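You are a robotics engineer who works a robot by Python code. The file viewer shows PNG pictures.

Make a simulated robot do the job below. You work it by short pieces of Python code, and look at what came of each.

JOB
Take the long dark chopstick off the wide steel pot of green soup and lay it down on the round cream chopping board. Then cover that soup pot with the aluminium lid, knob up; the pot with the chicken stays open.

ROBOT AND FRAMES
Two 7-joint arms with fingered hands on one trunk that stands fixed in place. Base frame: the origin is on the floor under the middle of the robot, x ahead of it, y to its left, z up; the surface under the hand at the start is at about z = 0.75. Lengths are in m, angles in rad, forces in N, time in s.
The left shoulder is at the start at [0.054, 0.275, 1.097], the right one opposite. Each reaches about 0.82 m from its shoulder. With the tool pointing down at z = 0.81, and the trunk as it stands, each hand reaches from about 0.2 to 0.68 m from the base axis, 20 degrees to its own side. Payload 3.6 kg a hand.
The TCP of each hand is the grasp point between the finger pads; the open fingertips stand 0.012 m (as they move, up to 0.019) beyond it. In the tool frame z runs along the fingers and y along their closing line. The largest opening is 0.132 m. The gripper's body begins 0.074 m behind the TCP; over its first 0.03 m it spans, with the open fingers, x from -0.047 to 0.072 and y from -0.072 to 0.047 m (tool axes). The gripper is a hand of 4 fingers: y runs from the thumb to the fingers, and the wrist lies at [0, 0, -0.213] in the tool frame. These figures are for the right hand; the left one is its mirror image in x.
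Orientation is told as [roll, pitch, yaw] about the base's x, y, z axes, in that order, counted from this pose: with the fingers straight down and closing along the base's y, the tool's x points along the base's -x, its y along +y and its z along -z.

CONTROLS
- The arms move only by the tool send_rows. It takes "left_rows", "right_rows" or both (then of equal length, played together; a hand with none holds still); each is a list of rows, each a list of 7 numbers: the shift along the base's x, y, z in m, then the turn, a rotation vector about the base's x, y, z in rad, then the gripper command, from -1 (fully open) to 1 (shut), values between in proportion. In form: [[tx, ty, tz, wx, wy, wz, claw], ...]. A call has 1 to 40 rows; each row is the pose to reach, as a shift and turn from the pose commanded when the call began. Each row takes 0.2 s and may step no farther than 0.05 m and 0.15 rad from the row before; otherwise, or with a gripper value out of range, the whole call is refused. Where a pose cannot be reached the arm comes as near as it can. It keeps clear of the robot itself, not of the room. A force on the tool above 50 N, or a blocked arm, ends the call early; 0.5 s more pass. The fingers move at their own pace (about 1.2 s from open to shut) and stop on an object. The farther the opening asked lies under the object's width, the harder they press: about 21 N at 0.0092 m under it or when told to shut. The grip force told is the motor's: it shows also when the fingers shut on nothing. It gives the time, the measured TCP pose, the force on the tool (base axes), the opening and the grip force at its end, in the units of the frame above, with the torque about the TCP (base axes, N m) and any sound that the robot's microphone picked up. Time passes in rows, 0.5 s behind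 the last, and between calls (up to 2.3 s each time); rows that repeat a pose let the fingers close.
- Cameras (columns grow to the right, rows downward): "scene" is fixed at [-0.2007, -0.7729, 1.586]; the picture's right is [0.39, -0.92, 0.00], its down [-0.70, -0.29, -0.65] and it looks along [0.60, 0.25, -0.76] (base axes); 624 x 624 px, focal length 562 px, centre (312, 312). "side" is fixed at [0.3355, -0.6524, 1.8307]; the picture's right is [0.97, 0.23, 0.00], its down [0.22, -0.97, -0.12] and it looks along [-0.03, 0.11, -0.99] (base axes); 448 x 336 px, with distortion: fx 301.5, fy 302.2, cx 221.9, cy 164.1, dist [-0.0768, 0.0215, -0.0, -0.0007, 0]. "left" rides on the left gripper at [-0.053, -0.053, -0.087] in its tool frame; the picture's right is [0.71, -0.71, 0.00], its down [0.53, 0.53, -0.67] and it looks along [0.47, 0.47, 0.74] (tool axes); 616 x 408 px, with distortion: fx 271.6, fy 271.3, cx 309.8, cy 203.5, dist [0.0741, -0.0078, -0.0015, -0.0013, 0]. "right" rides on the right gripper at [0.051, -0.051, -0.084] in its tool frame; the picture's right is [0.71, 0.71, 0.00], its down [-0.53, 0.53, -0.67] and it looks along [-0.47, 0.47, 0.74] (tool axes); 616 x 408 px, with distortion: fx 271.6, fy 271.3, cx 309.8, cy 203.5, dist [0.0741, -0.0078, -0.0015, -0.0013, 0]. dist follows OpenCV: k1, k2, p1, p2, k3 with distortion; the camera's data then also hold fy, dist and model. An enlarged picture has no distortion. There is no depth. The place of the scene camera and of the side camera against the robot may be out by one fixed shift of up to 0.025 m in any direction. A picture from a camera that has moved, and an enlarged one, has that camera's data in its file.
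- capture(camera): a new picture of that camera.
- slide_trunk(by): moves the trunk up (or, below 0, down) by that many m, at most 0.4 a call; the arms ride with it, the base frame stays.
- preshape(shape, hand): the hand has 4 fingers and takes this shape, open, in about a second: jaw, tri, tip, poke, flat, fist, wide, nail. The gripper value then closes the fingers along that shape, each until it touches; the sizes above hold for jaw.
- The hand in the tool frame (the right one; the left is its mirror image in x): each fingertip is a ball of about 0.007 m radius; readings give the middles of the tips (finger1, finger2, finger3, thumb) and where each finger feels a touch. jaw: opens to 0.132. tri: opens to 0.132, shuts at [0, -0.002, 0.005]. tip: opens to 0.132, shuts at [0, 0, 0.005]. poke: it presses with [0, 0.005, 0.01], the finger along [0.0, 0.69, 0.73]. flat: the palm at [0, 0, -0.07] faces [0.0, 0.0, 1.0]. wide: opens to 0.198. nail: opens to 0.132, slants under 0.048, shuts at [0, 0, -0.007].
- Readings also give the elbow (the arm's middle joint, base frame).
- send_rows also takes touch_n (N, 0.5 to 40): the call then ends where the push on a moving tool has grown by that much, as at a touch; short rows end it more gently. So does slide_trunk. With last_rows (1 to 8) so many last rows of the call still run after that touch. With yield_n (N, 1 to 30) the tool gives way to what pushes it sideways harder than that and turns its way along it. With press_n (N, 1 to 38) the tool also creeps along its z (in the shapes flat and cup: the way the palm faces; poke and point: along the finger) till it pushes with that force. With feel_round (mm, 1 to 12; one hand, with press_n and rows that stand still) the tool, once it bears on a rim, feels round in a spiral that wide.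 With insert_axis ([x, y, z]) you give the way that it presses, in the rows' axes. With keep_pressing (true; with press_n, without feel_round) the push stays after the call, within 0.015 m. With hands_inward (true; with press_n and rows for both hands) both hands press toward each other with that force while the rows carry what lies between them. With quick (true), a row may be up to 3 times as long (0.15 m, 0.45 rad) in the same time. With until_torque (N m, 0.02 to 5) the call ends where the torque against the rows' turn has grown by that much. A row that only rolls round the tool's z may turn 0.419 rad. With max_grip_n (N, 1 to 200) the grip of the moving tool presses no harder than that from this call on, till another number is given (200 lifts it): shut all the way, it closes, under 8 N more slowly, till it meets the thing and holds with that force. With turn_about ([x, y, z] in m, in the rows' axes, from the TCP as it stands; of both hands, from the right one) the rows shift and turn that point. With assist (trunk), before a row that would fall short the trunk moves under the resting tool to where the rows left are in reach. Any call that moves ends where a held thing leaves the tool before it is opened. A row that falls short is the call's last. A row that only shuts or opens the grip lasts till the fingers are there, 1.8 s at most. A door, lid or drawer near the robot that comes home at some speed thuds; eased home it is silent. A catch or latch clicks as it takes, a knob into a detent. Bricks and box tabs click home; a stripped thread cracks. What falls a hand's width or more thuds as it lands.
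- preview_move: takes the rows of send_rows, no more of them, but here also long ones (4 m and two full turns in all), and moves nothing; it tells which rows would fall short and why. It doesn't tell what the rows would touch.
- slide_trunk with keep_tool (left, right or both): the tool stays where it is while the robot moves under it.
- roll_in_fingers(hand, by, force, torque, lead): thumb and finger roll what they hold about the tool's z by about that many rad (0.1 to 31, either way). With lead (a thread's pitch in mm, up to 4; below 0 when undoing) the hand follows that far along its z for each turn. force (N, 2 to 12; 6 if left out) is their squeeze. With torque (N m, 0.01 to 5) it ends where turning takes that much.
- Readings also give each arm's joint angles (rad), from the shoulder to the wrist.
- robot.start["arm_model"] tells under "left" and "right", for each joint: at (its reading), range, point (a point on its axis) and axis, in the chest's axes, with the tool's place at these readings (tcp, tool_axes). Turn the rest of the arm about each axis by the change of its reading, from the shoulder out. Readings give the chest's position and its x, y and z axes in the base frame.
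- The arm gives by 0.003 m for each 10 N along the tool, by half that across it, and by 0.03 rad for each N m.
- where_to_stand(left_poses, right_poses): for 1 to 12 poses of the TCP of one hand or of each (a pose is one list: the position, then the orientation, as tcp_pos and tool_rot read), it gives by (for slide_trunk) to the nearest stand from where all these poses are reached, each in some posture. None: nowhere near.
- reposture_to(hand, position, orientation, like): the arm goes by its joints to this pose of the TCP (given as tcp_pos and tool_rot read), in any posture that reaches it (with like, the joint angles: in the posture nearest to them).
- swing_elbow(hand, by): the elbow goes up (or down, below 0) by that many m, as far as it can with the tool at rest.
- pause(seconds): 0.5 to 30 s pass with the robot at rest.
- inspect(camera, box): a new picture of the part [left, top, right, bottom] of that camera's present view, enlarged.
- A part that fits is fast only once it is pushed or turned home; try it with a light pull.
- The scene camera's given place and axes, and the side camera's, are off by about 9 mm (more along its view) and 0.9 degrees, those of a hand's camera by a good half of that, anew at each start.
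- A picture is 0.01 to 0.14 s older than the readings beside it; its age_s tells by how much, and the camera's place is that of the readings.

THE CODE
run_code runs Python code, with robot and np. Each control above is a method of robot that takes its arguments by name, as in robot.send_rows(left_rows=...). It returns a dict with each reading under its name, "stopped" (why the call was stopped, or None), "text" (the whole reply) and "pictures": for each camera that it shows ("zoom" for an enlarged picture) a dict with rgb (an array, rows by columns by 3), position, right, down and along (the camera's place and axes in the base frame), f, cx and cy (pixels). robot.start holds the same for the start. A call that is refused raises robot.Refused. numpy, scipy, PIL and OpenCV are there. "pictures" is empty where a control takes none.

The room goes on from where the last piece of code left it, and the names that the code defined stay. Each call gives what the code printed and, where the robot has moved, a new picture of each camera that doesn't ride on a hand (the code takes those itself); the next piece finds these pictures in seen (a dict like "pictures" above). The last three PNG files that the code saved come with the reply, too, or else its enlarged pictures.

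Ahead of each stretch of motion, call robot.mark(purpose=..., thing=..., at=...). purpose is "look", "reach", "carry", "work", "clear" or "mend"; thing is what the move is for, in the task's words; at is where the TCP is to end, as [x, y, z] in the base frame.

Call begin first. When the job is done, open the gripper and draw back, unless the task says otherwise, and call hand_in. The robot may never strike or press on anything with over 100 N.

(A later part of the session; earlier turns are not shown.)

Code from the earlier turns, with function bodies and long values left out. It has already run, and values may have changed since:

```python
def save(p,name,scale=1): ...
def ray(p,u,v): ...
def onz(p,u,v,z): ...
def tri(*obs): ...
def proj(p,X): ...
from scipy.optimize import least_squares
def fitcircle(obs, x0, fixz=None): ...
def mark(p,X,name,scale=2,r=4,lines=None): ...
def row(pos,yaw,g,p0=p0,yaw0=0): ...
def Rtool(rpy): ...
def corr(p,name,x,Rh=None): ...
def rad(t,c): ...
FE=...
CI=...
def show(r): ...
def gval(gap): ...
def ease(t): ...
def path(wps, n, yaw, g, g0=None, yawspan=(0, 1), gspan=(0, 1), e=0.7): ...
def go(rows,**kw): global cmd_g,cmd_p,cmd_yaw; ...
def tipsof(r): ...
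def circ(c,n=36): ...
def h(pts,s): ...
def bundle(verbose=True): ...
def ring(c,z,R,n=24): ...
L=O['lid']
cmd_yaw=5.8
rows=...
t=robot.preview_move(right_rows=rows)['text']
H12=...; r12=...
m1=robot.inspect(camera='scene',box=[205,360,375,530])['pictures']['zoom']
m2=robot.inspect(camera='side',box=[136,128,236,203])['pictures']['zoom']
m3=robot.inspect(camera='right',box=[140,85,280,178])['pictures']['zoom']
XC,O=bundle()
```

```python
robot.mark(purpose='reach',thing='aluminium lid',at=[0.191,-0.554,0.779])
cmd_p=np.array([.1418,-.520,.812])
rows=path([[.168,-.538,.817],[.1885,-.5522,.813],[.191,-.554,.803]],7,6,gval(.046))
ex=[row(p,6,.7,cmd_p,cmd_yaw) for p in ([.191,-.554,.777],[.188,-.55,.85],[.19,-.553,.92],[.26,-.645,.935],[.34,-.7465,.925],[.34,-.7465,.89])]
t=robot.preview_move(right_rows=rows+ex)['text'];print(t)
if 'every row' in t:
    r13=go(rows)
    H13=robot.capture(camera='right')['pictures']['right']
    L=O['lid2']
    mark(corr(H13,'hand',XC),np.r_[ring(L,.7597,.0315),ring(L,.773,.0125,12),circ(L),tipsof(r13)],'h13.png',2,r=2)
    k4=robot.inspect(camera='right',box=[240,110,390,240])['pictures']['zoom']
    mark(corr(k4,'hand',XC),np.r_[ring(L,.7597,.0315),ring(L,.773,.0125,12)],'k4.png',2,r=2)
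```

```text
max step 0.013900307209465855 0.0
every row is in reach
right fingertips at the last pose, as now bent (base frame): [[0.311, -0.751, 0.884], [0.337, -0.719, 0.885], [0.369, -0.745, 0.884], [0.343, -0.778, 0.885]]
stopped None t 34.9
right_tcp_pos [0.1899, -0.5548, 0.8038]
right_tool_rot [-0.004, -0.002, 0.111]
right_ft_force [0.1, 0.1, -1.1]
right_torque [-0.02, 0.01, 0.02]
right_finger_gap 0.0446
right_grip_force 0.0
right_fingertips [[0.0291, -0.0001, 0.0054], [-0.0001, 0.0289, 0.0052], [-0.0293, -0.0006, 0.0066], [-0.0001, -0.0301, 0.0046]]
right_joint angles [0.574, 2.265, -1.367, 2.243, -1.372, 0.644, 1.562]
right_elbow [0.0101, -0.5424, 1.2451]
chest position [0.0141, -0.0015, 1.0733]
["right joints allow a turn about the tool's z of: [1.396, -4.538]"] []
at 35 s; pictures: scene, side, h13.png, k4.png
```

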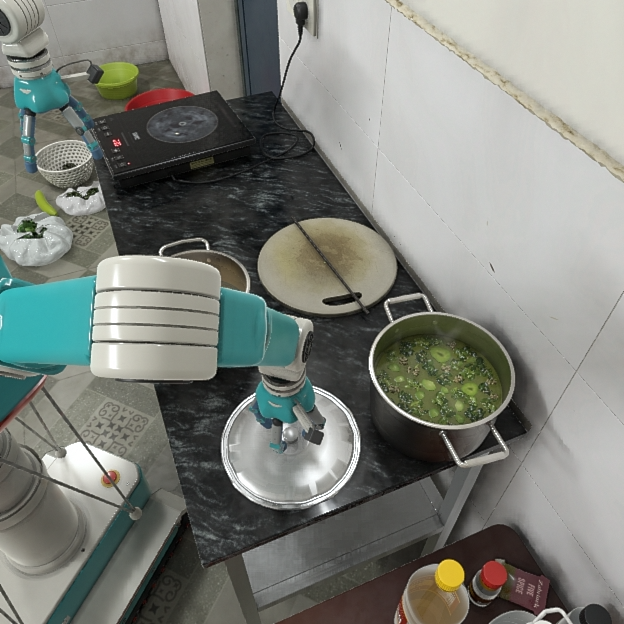

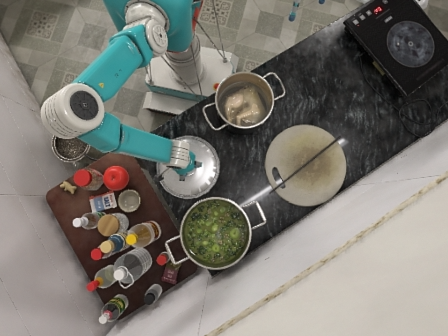

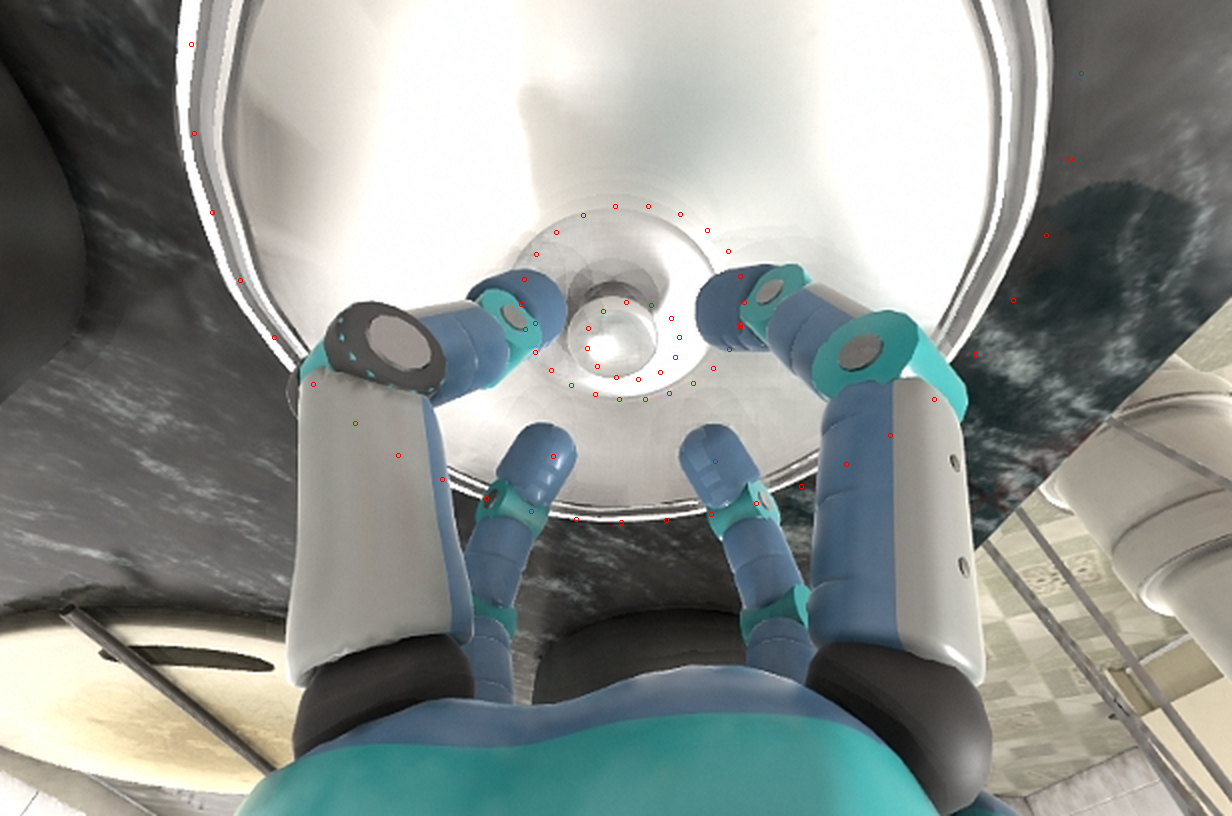

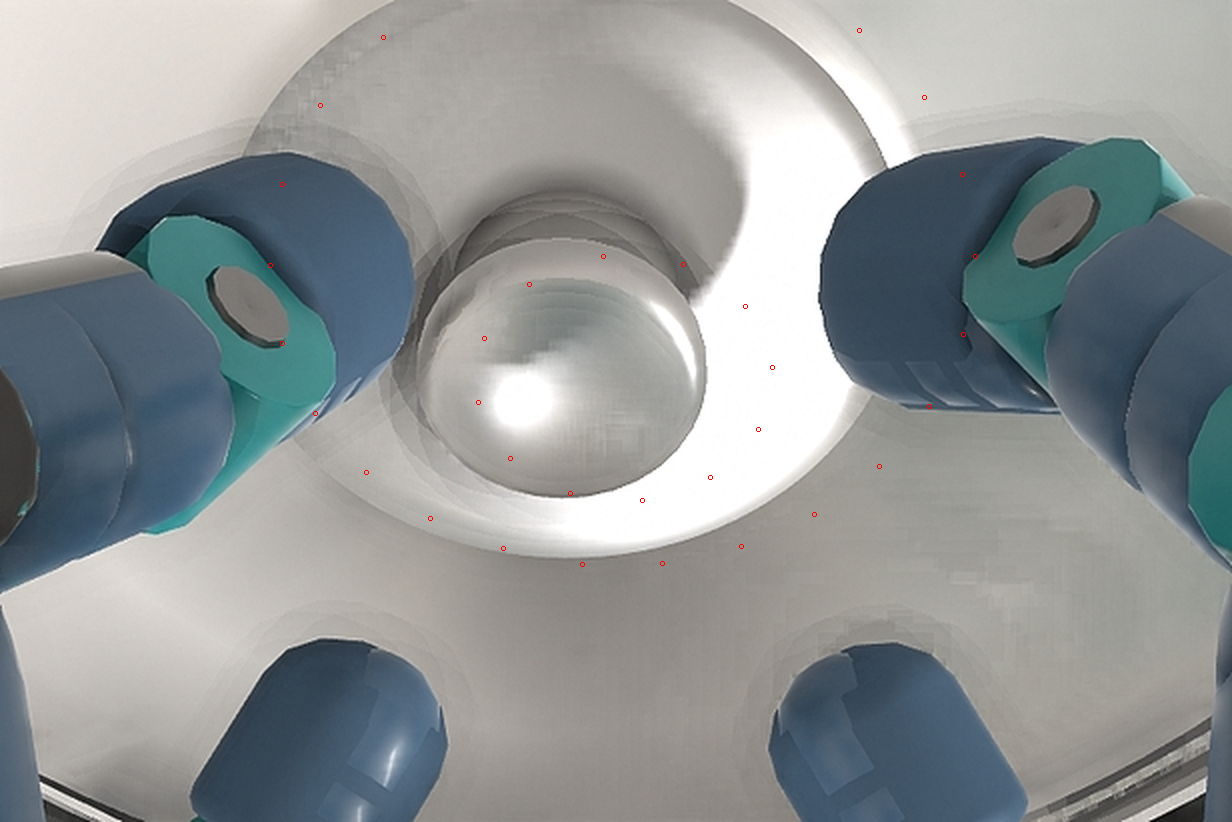

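```python
m4=robot.inspect(camera='scene',box=[205,360,375,530])['pictures']['zoom']
mark(corr(m4,'scene',XC),np.r_[circ(L),tipsof(r13)],'m4.png',2,r=3)
qk=corr(k4,'hand',XC);qh=corr(H13,'hand',XC)
rim13=h([(178,10),(174,100),(190,200),(235,300),(295,380),(450,484),(540,513),(620,521),(700,514),(812,472),(965,345),(1025,230),(1048,130),(1053,20)],2)
c,sd_=fitcircle([(qh,rim13)],[.19,-.55,.747,.113],.7473);print('rim',c,sd_)
for z in (.745,.75,.755): print(fitcircle([(qh,rim13)],[.19,-.55,.747,.113],z))
for z in (.77,.773,.776,.779): print(z,onz(qk,*h([(563,367)],2)[0],z), 'dia',np.linalg.norm(onz(qk,419/2,367/2,z)-onz(qk,707/2,367/2,z)))
for z in (.754,.757,.76,.763):
    print('plat',fitcircle([(qk,h([(248,150),(300,70),(385,2),(735,2),(820,65),(885,160),(868,400),(760,500),(580,557),(420,530),(300,440)],2))],[.19,-.55,.747,.03],z))
for z in (.752,.755,.758,.761): print('base',z,fitcircle([(qk,h([(462,245),(500,205),(565,190),(640,212),(690,280)],2))],[.19,-.55,.747,.01],z))
```

```text
rim [ 0.1952 -0.5573  0.7473  0.1124] 0.0006410772246096814
(array([ 0.196 , -0.5563,  0.745 ,  0.1142]), np.float64(0.0006511514811090376))
(array([ 0.1942, -0.5585,  0.75  ,  0.1103]), np.float64(0.0006292509235017376))
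(array([ 0.1924, -0.5607,  0.755 ,  0.1065]), np.float64(0.0006073503658944414))
0.77 [ 0.1957 -0.557   0.77  ] dia 0.024707479427153782
0.773 [ 0.1944 -0.5586  0.773 ] dia 0.024108078837680007
0.776 [ 0.1931 -0.5601  0.776 ] dia 0.02350867824820623
0.779 [ 0.1918 -0.5617  0.779 ] dia 0.022909277658732505
plat (array([ 0.1976, -0.5547,  0.754 ,  0.0318]), np.float64(0.0002284947183657467))
plat (array([ 0.1964, -0.5561,  0.757 ,  0.0311]), np.float64(0.00022358651588748134))
plat (array([ 0.1952, -0.5575,  0.76  ,  0.0304]), np.float64(0.00021867831340916994))
plat (array([ 0.194 , -0.559 ,  0.763 ,  0.0297]), np.float64(0.00021377011093065643))
base 0.752 (array([ 0.1983, -0.5533,  0.752 ,  0.0116]), np.float64(0.00011780383755261873))
base 0.755 (array([ 0.1971, -0.5547,  0.755 ,  0.0114]), np.float64(0.00011530906713823131))
base 0.758 (array([ 0.1959, -0.5562,  0.758 ,  0.0112]), np.float64(0.00011281429674678912))
base 0.761 (array([ 0.1947, -0.5576,  0.761 ,  0.0109]), np.float64(0.000110319526321126))
at 35 s; pictures: m4.png
```

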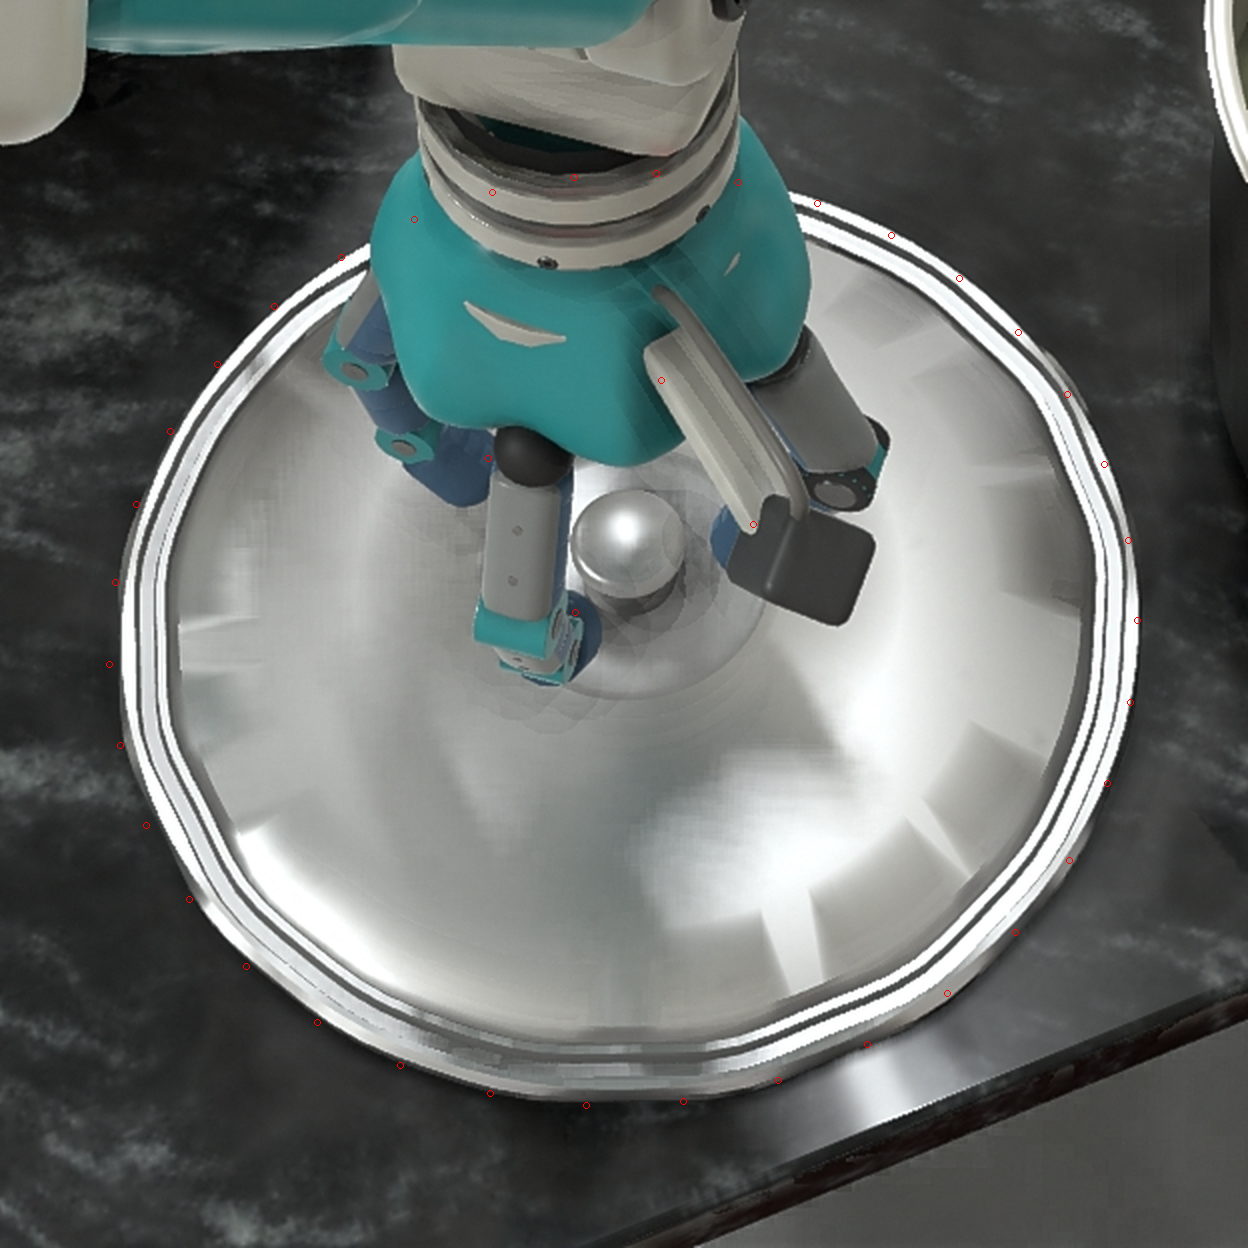

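```python
dx,dy=.005,-.0027
rows=[[dx*.6,dy*.6,-.003,0,0,0,gval(.044)],[dx,dy,-.008,0,0,0,gval(.041)],[dx,dy,-.014,0,0,0,gval(.038)],[dx,dy,-.020,0,0,0,gval(.038)],[dx,dy,-.025,0,0,0,gval(.038)],[dx,dy,-.029,0,0,0,gval(.038)],[dx,dy,-.031,0,0,0,gval(.038)]]
r14=go(rows,touch_n=3)
print(r14.get('right_touch'))
k4=robot.inspect(camera='right',box=[240,120,390,260])['pictures']['zoom'];save(k4,'k4.png',2)
```

```text
stopped stopped in row 7 (right hand): the force on the tool changed by as much as was asked; the commanded pose now lies on the row's line, as far along as the tool got t 37.0
right_tcp_pos [0.1956, -0.5577, 0.7772]
right_tool_rot [-0.005, 0.0, 0.107]
right_ft_force [-0.3, 0.3, 3.2]
right_torque [0.07, 0.06, 0.05]
right_finger_gap 0.0385
right_grip_force 0.0
right_fingertips [[0.0245, -0.0001, 0.005], [0.0003, 0.0253, 0.0047], [-0.0251, -0.0005, 0.0054], [0.0, -0.0258, 0.005]]
right_joint angles [0.536, 2.176, -1.368, 2.199, -1.456, 0.611, 1.634]
right_elbow [0.0223, -0.5566, 1.2267]
chest position [0.0138, 0.0007, 1.0739]
["right joints allow a turn about the tool's z of: [1.396, -4.538]", "stopped in row 7 (right hand): the force on the tool changed by as much as was asked; the commanded pose now lies on the row's line, as far along as the tool got"] [('right_touch', [[0.024, 0.0003, 0.0131], [-0.0005, 0.0237, 0.0124], None, None])]
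[[0.024, 0.0003, 0.0131], [-0.0005, 0.0237, 0.0124], None, None]
at 37 s; pictures: scene, side, k4.png
```

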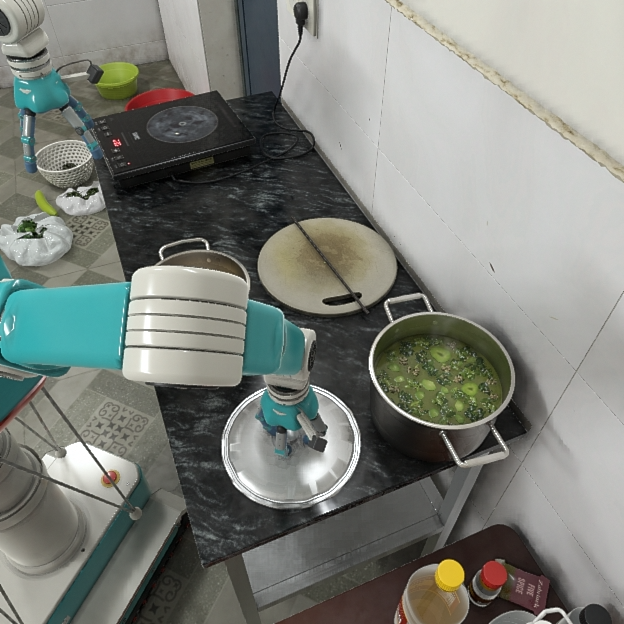

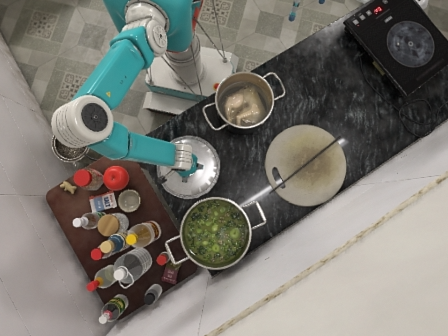

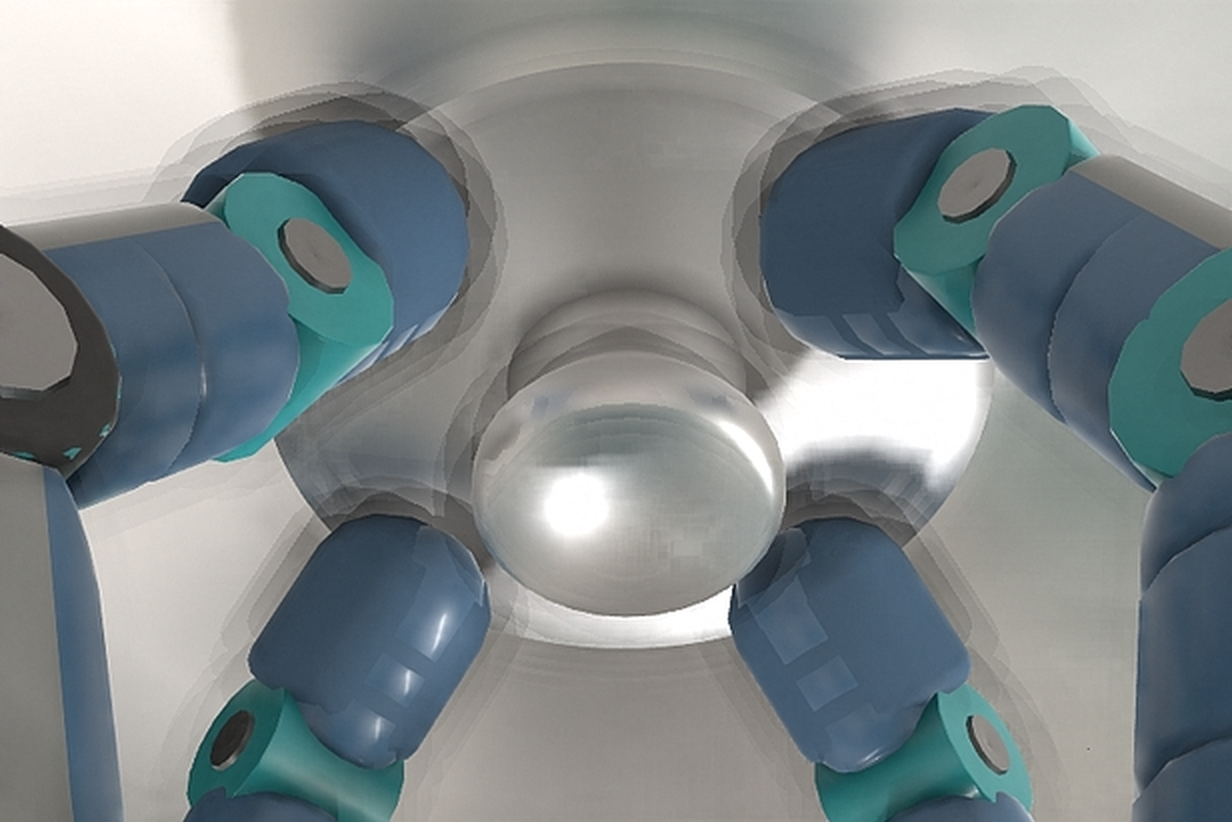

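```python
rows=[[0,0.0005,.0007,0,0,0,g_] for g_ in (.55,.7,1,1,1)]
r15=go(rows,max_grip_n=18)
print(r15.get('right_touch'),r15.get('right_mean force'))
k4=robot.inspect(camera='right',box=[240,120,390,260])['pictures']['zoom'];save(k4,'k4.png',2)
H15=robot.capture(camera='right')['pictures']['right'];save(H15,'h15.png',2)
```

```text
stopped None t 38.8
right_tcp_pos [0.1941, -0.5571, 0.7761]
right_tool_rot [-0.005, -0.002, 0.109]
right_ft_force [0.2, -0.1, 0.7]
right_torque [-0.01, -0.01, -0.02]
right_finger_gap 0.0301
right_grip_force 18.0
right_fingertips [[0.0136, 0.0003, 0.0018], [-0.0003, 0.0128, 0.0007], [-0.0147, -0.0003, 0.0013], [-0.0001, -0.015, 0.0015]]
right_joint angles [0.534, 2.176, -1.37, 2.201, -1.461, 0.607, 1.639]
right_elbow [0.0223, -0.5566, 1.2267]
chest position [0.014, 0.0004, 1.0739]
["right joints allow a turn about the tool's z of: [1.396, -4.538]"] [('right_touch', [[0.0097, 0.001, 0.0007], [0.0, 0.0083, 0.0013], [-0.0112, 0.0004, 0.0014], [0.0, -0.0132, 0.002]])]
[[0.0097, 0.001, 0.0007], [0.0, 0.0083, 0.0013], [-0.0112, 0.0004, 0.0014], [0.0, -0.0132, 0.002]] [-0.27, 0.11, -0.06]
at 39 s; pictures: scene, side, k4.png, h15.png
```

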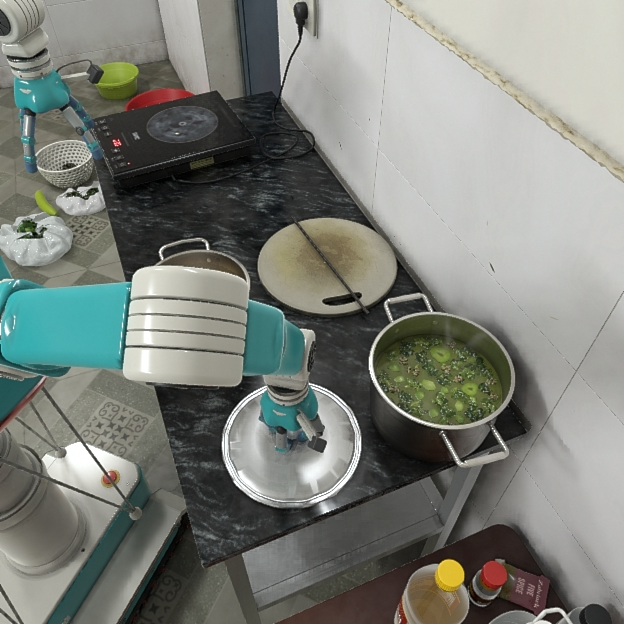

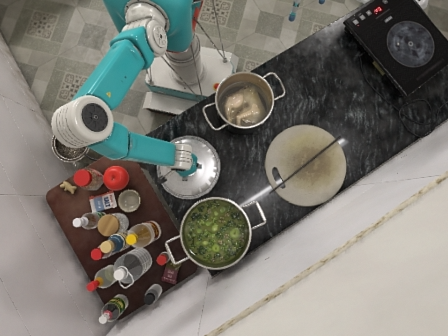

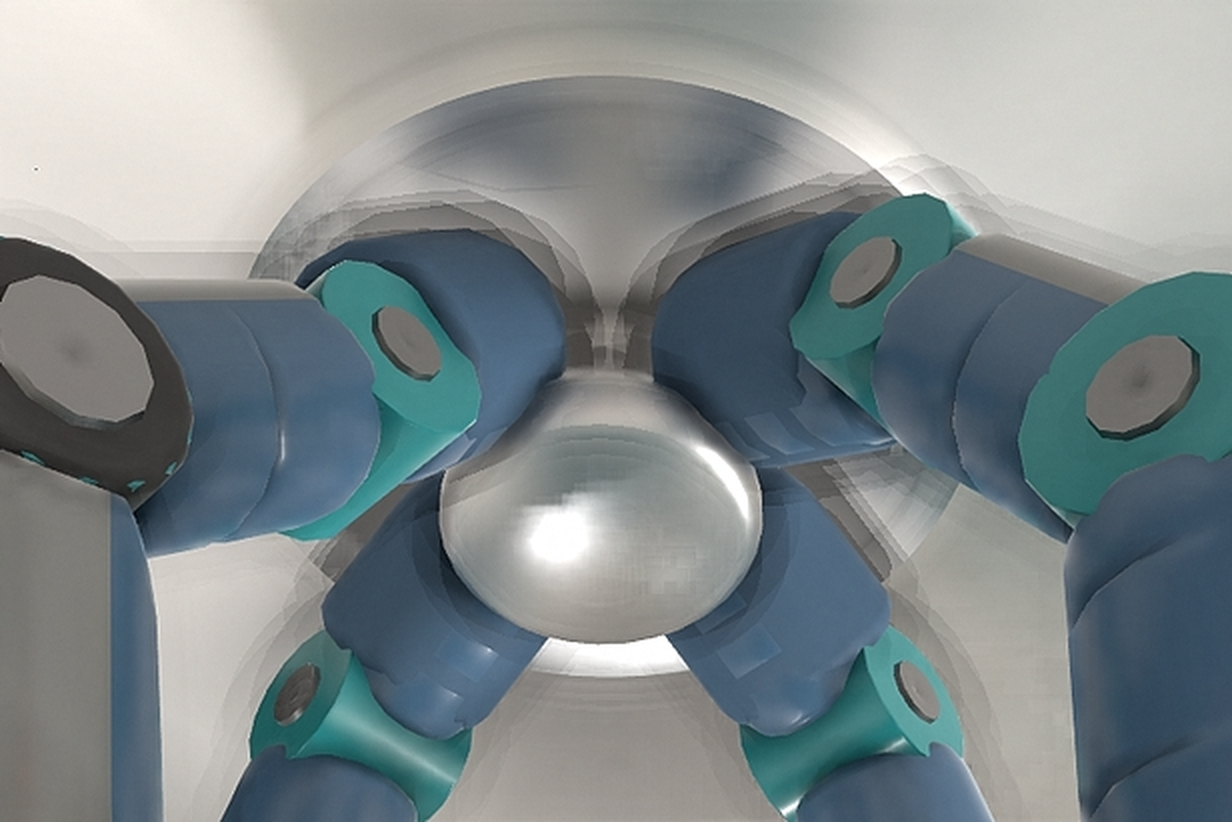

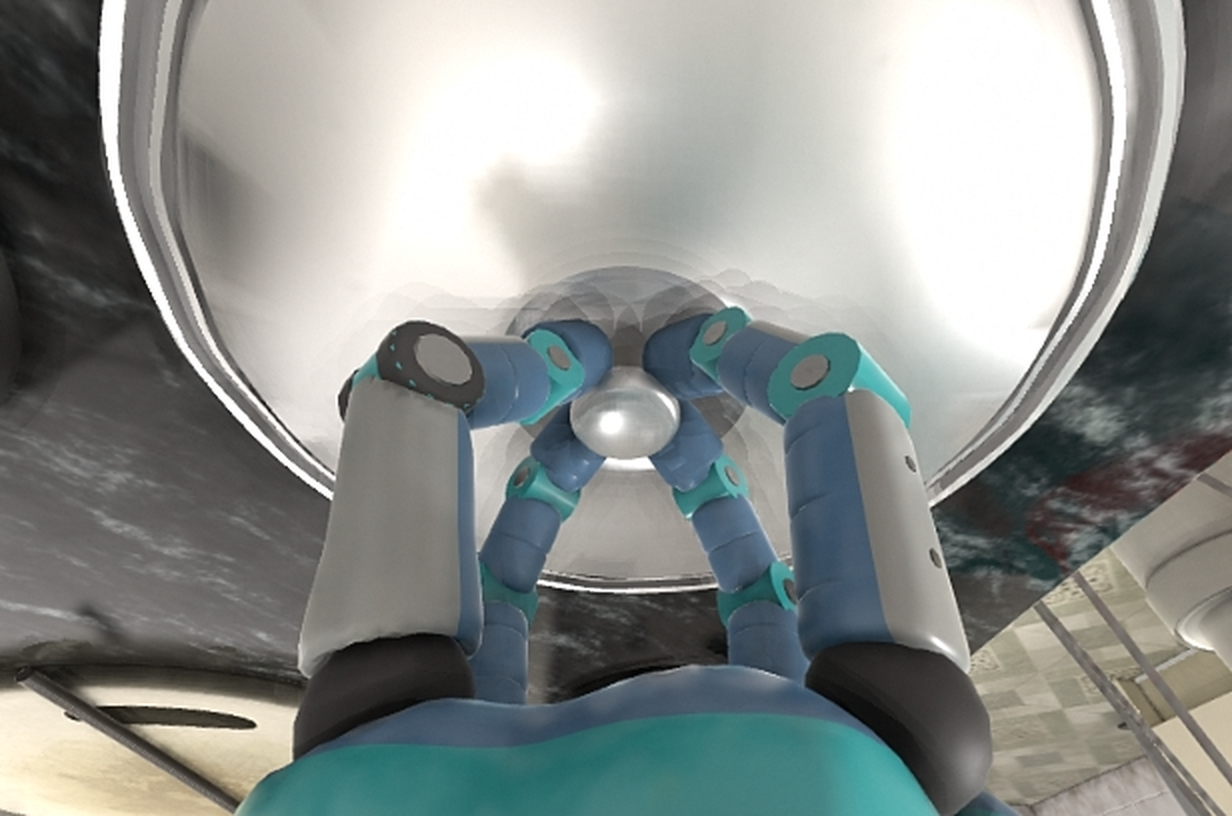

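```python
robot.mark(purpose='carry',thing='aluminium lid',at=[0.340,-0.747,0.90])
cmd_p=np.array([.1945,-.557,.777])
rows=path([[.1925,-.5545,.807]],5,cmd_yaw,1)
r16=go(rows)
print(r16.get('right_touch'),r16.get('right_mean force'))
H16=robot.capture(camera='right')['pictures']['right'];save(H16,'h16.png',2)
m5=robot.inspect(camera='scene',box=[200,345,380,525])['pictures']['zoom'];save(m5,'m5.png',2)
m6=robot.inspect(camera='side',box=[136,128,236,203])['pictures']['zoom'];save(m6,'m6.png',2.5)
```

```text
max step 0.008061517435321986 0.0
stopped None t 40.2
right_tcp_pos [0.194, -0.5554, 0.8057]
right_tool_rot [-0.005, -0.002, 0.109]
right_ft_force [0.8, -0.1, -0.9]
right_torque [0.01, 0.0, 0.02]
right_finger_gap 0.0301
right_grip_force 17.6
right_fingertips [[0.0136, 0.0003, 0.0018], [-0.0003, 0.0128, 0.0007], [-0.0147, -0.0003, 0.0013], [-0.0001, -0.015, 0.0015]]
right_joint angles [0.565, 2.264, -1.346, 2.236, -1.36, 0.651, 1.56]
right_elbow [0.0088, -0.5429, 1.2461]
chest position [0.014, 0.0003, 1.0739]
["right joints allow a turn about the tool's z of: [1.396, -4.538]"] [('right_touch', [[0.0106, 0.0013, 0.0008], [-0.0005, 0.0089, 0.001], [-0.0106, 0.0012, 0.0011], [0.0004, -0.0127, 0.0024]])]
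[[0.0106, 0.0013, 0.0008], [-0.0005, 0.0089, 0.001], [-0.0106, 0.0012, 0.0011], [0.0004, -0.0127, 0.0024]] None
at 40 s; pictures: scene, side, h16.png, m5.png, m6.png
```

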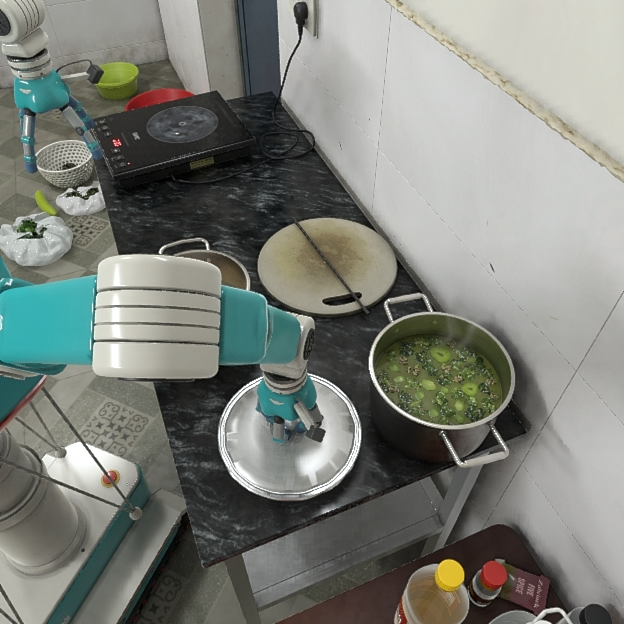

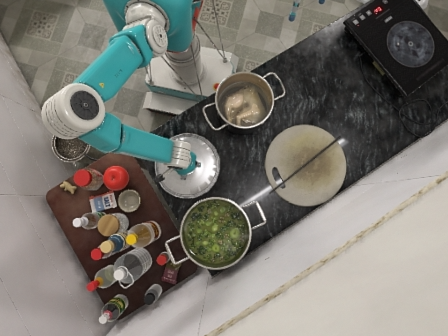

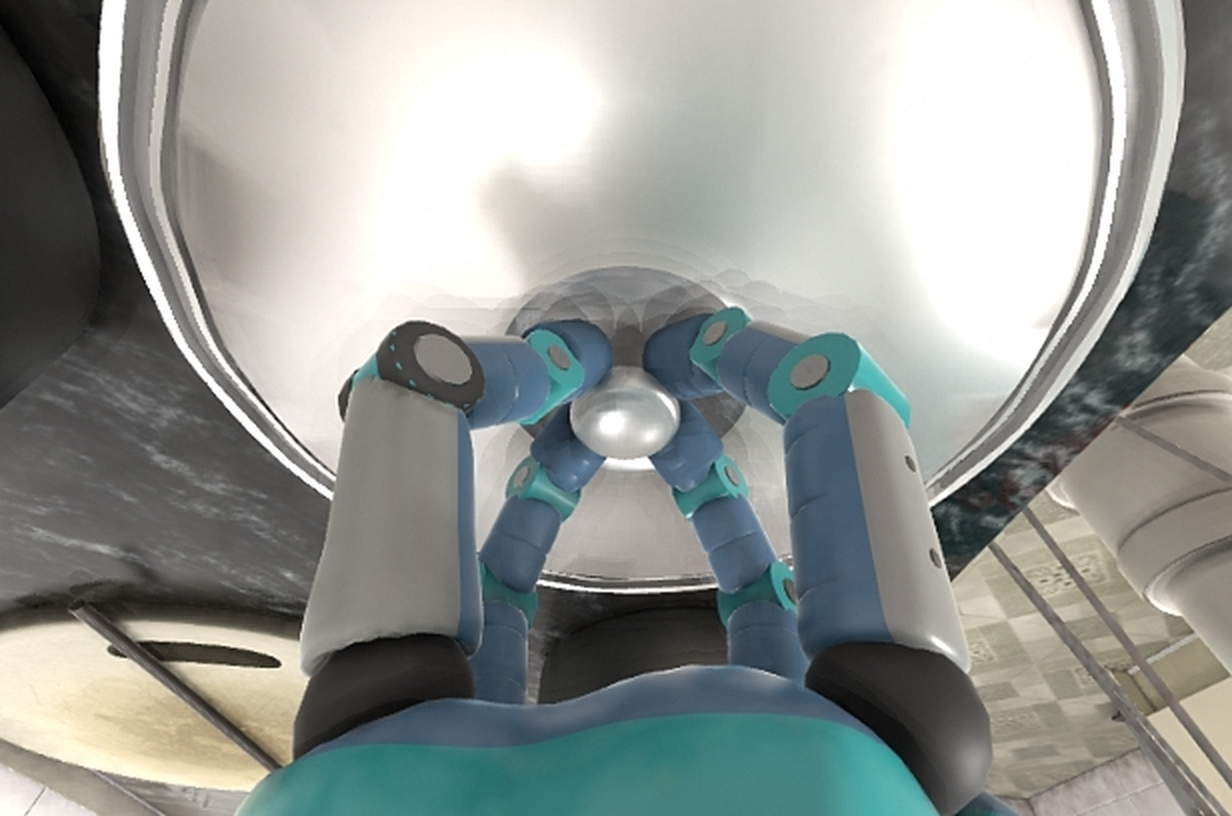

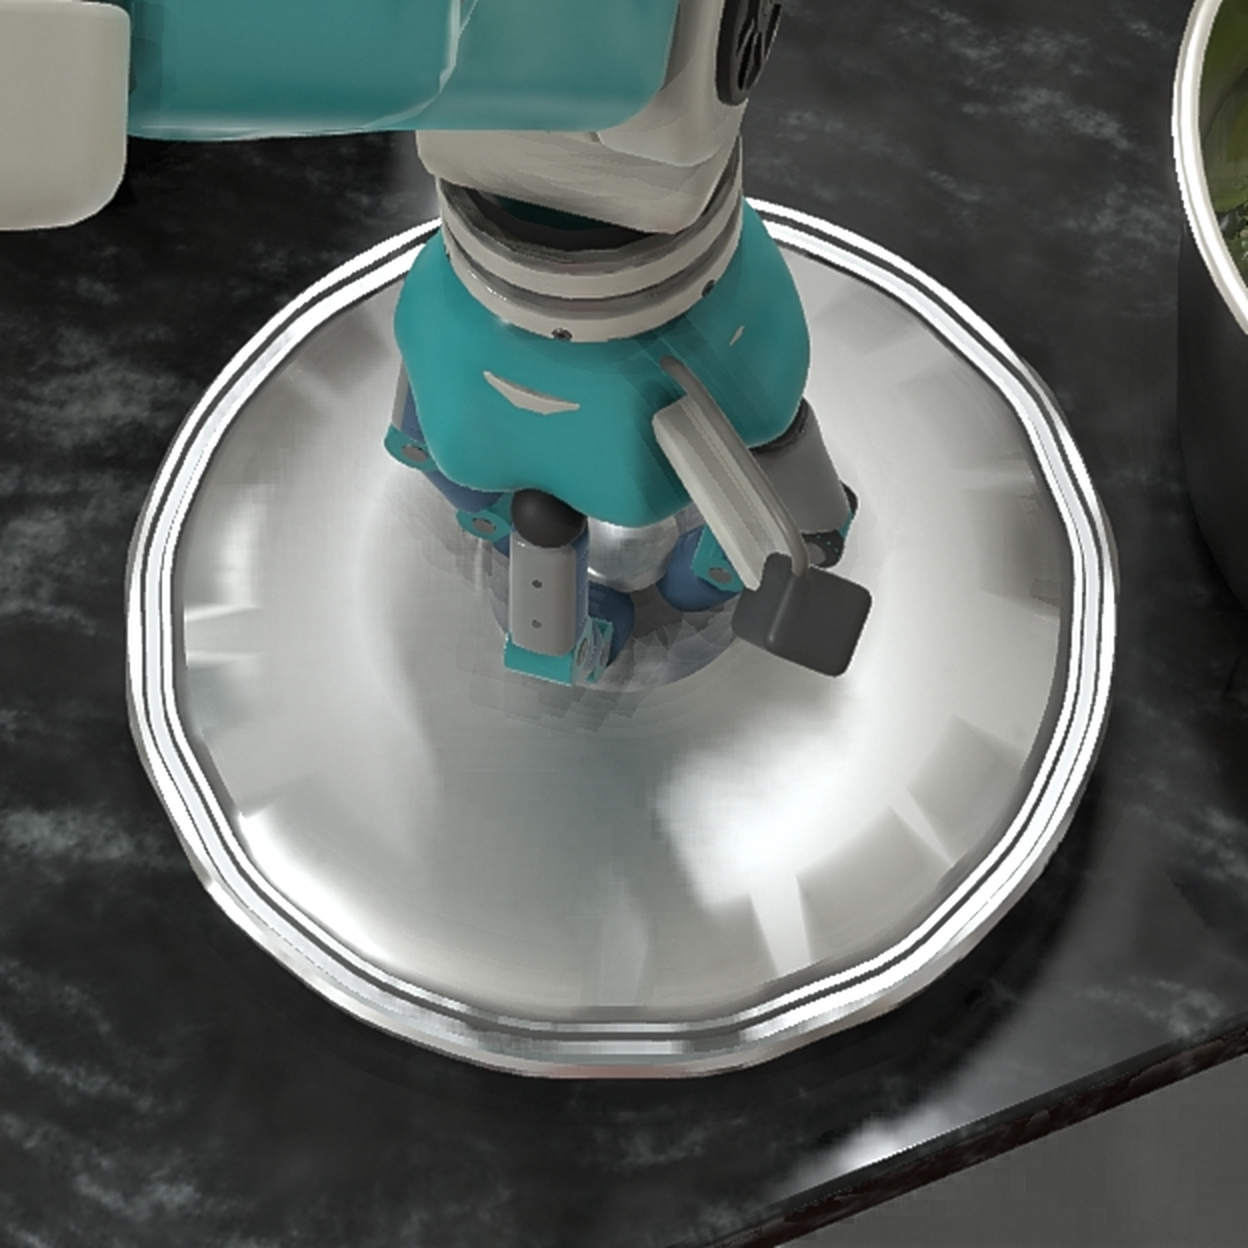

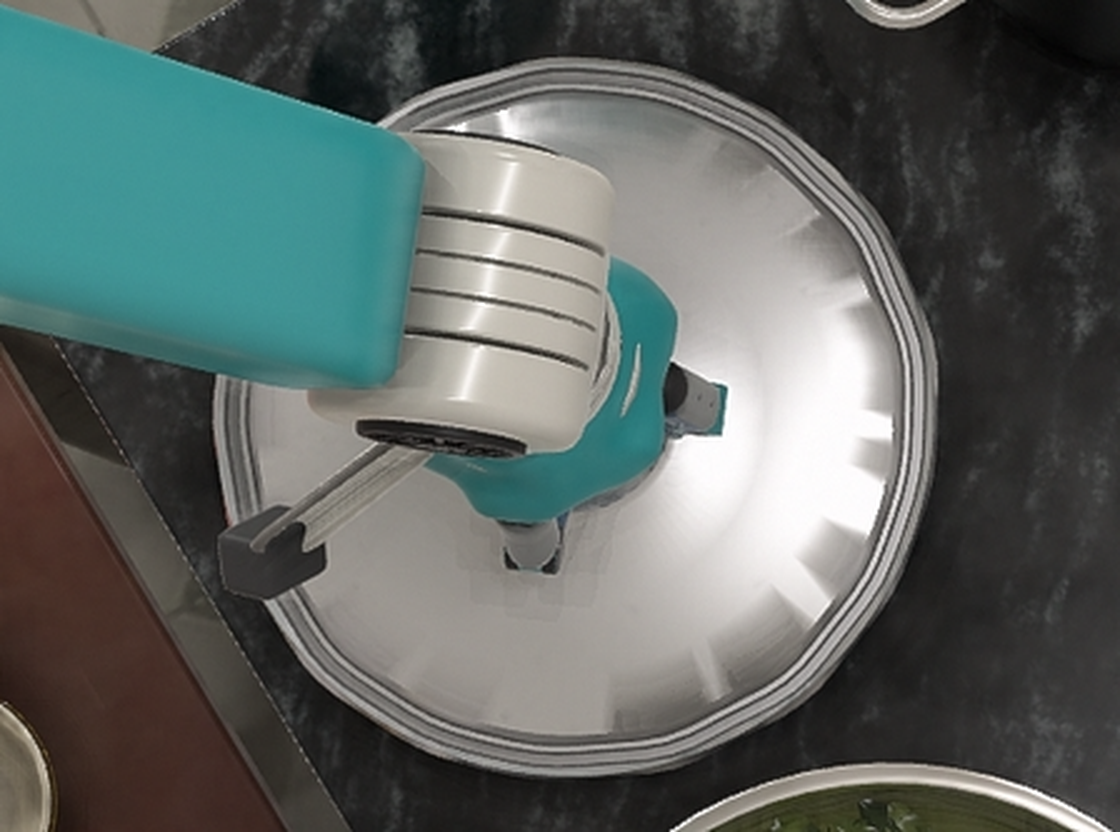

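```python
def fit3d(obs,c0,R=None,tilt_sig=None):
    def res(x):
        n=np.array([x[3],x[4],1.]);n/=np.linalg.norm(n);r=[]
        for q,pts in obs:
            for u,v in pts:
                o,d=ray(q,u,v);P=o+d*((x[:3]-o)@n)/(d@n);r.append(np.linalg.norm(P-x[:3])-(R or x[5]))
        r.append((x[5]-.113)*1e-3)
        if tilt_sig: r+=[x[3]*.001/tilt_sig,x[4]*.001/tilt_sig]
        return r
    s=least_squares(res,list(c0)+[0,0,.113]);return s.x,np.std(s.fun)
rim16=h([(101,5),(97,80),(103,170),(140,290),(210,392),(325,497),(545,588),(620,593),(710,590),(935,502),(1060,392),(1135,275),(1175,150),(1187,70),(1184,5)],2)
sc16=h([(125,620),(140,760),(205,885),(380,1025),(530,1072),(620,1078),(760,1062),(920,985),(1070,810),(1118,590),(1090,455),(1020,352),(900,255),(760,198),(430,202),(300,285),(185,415)],2)
sd16=h([(213,420),(222,520),(300,670),(440,755),(580,777),(710,753),(820,690),(905,560),(939,390),(915,280),(855,185),(740,92),(590,57),(480,75),(395,112)],2.5)
print('hand',fit3d([(corr(H16,'hand',XC),rim16)],[.194,-.555,.777],.113))
print('fixed',fit3d([(corr(m5,'scene',XC),sc16),(corr(m6,'side',XC),sd16)],[.194,-.555,.777],.113))
hp=onz(corr(m6,'side',XC),895/2.5,26/2.5,.865);print('chicken handle',hp,np.hypot(hp[0]-.19,hp[1]+.552))
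rows=path([[.1905,-.552,.86],[.193,-.556,.915],[.23,-.605,.938],[.315,-.715,.936],[.340,-.7465,.917]],19,cmd_yaw,1)
for w in rows: p=cmd_p+w[:3];print(p,'gap to pot %.3f'%(np.hypot(p[0]-.3403,p[1]+.7467)-.223),'above rim %.3f'%(p[2]-.903))
print(robot.preview_move(right_rows=rows)['text'])
```

```text
hand (array([ 0.1956, -0.5554,  0.7809, -0.011 , -0.0229,  0.113 ]), np.float64(0.0005550775373492155))
fixed (array([ 0.1948, -0.5545,  0.7804, -0.0181, -0.0473,  0.113 ]), np.float64(0.0012902672796170729))
chicken handle [ 0.2709 -0.4314  0.865 ] 0.1452549599364622
max step 0.030209915452513614 0.0
[ 0.1919 -0.5538  0.8146] gap to pot 0.020 above rim -0.088
[ 0.1913 -0.5529  0.826 ] gap to pot 0.021 above rim -0.077
[ 0.1908 -0.5523  0.8406] gap to pot 0.022 above rim -0.062
[ 0.1905 -0.552   0.8581] gap to pot 0.023 above rim -0.045
[ 0.1908 -0.5525  0.8798] gap to pot 0.022 above rim -0.023
[ 0.1919 -0.5542  0.9035] gap to pot 0.020 above rim 0.000
[ 0.1945 -0.5582  0.9192] gap to pot 0.015 above rim 0.016
[ 0.2072 -0.5751  0.9307] gap to pot -0.006 above rim 0.028
[ 0.225  -0.5985  0.9375] gap to pot -0.035 above rim 0.035
[ 0.2404 -0.6186  0.938 ] gap to pot -0.061 above rim 0.035
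[ 0.2558 -0.6387  0.9379] gap to pot -0.086 above rim 0.035
[ 0.2711 -0.6585  0.9376] gap to pot -0.111 above rim 0.035
[ 0.2857 -0.6774  0.9372] gap to pot -0.135 above rim 0.034
[ 0.2992 -0.6947  0.9368] gap to pot -0.157 above rim 0.034
[ 0.3111 -0.71    0.9362] gap to pot -0.176 above rim 0.033
[ 0.3212 -0.7229  0.934 ] gap to pot -0.192 above rim 0.031
[ 0.3295 -0.7333  0.9276] gap to pot -0.206 above rim 0.025
[ 0.3358 -0.7412  0.9212] gap to pot -0.216 above rim 0.018
[ 0.34   -0.7465  0.917 ] gap to pot -0.223 above rim 0.014
every row is in reach
right fingertips at the last pose, as now bent (base frame): [[0.327, -0.748, 0.914], [0.34, -0.734, 0.915], [0.355, -0.745, 0.914], [0.343, -0.762, 0.914]]
at 40 s; pictures: scene, side
```

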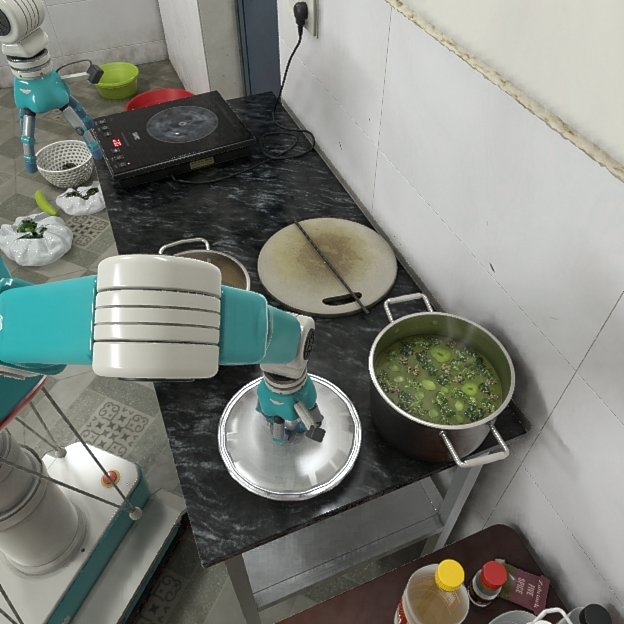

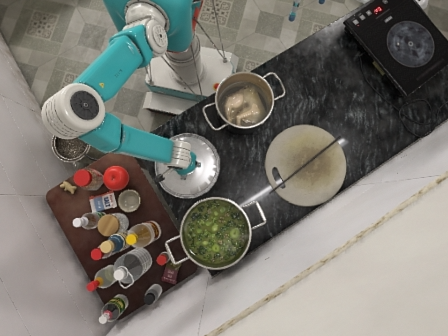

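```python
b=fit3d([(corr(H13,'hand',XC),rim13)],[.194,-.555,.747],.113)[0];a=fit3d([(corr(H16,'hand',XC),rim16)],[.194,-.555,.777],.113)[0]
print('baseline',b,'held',a)
nt=a[3:5]-b[3:5];print('tilt',nt)
wv=np.clip(np.array([nt[1],-nt[0]]),-.03,.03)
P0=robot.inspect(camera='scene',box=[345,270,545,470])['pictures']['zoom'];P1=robot.inspect(camera='side',box=[155,185,285,283])['pictures']['zoom']
rows=path([[.1905,-.552,.86],[.193,-.556,.917],[.23,-.605,.94],[.314,-.715,.937],[.339,-.7465,.917]],19,cmd_yaw,1)
for i,w in enumerate(rows): f=min(1,(i+1)/12); w[3]=float(wv[0]*f);w[4]=float(wv[1]*f)
r17=go(rows)
print(r17.get('right_touch'))
H17=robot.capture(camera='right')['pictures']['right'];save(H17,'h17.png',2)
P2=robot.inspect(camera='scene',box=[345,270,545,470])['pictures']['zoom'];P3=robot.inspect(camera='side',box=[155,185,285,283])['pictures']['zoom']
mark(corr(P2,'scene',XC),circ(O['pot']),'p2.png',2,r=3);mark(corr(P3,'side',XC),circ(O['pot']),'p3.png',2.5,r=3)
```

```text
baseline [ 0.1962 -0.5564  0.7468  0.0078  0.0049  0.113 ] held [ 0.1956 -0.5554  0.7809 -0.011  -0.0229  0.113 ]
tilt [-0.0188 -0.0278]
max step 0.030468378778487997 0.0
stopped None t 44.5
right_tcp_pos [0.3392, -0.7467, 0.915]
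right_tool_rot [-0.03, 0.022, 0.109]
right_ft_force [0.4, 0.1, -0.8]
right_torque [-0.03, 0.01, -0.02]
right_finger_gap 0.0297
right_grip_force 17.9
right_fingertips [[0.0136, 0.0003, 0.0018], [-0.0002, 0.0117, 0.001], [-0.0135, 0.0001, 0.001], [-0.0001, -0.015, 0.0015]]
right_joint angles [0.742, 1.778, -0.878, 1.052, -1.302, 1.501, 0.988]
right_elbow [0.0964, -0.5834, 1.1441]
chest position [0.0141, 0.0003, 1.0741]
["right joints allow a turn about the tool's z of: [1.92, -4.014]"] [('right_touch', [[0.0102, 0.001, 0.0014], [-0.0004, 0.0081, 0.0002], [-0.0107, 0.001, 0.0011], [-0.0003, -0.0127, 0.0034]])]
[[0.0102, 0.001, 0.0014], [-0.0004, 0.0081, 0.0002], [-0.0107, 0.001, 0.0011], [-0.0003, -0.0127, 0.0034]]
at 44 s; pictures: scene, side, h17.png, p2.png, p3.png
```

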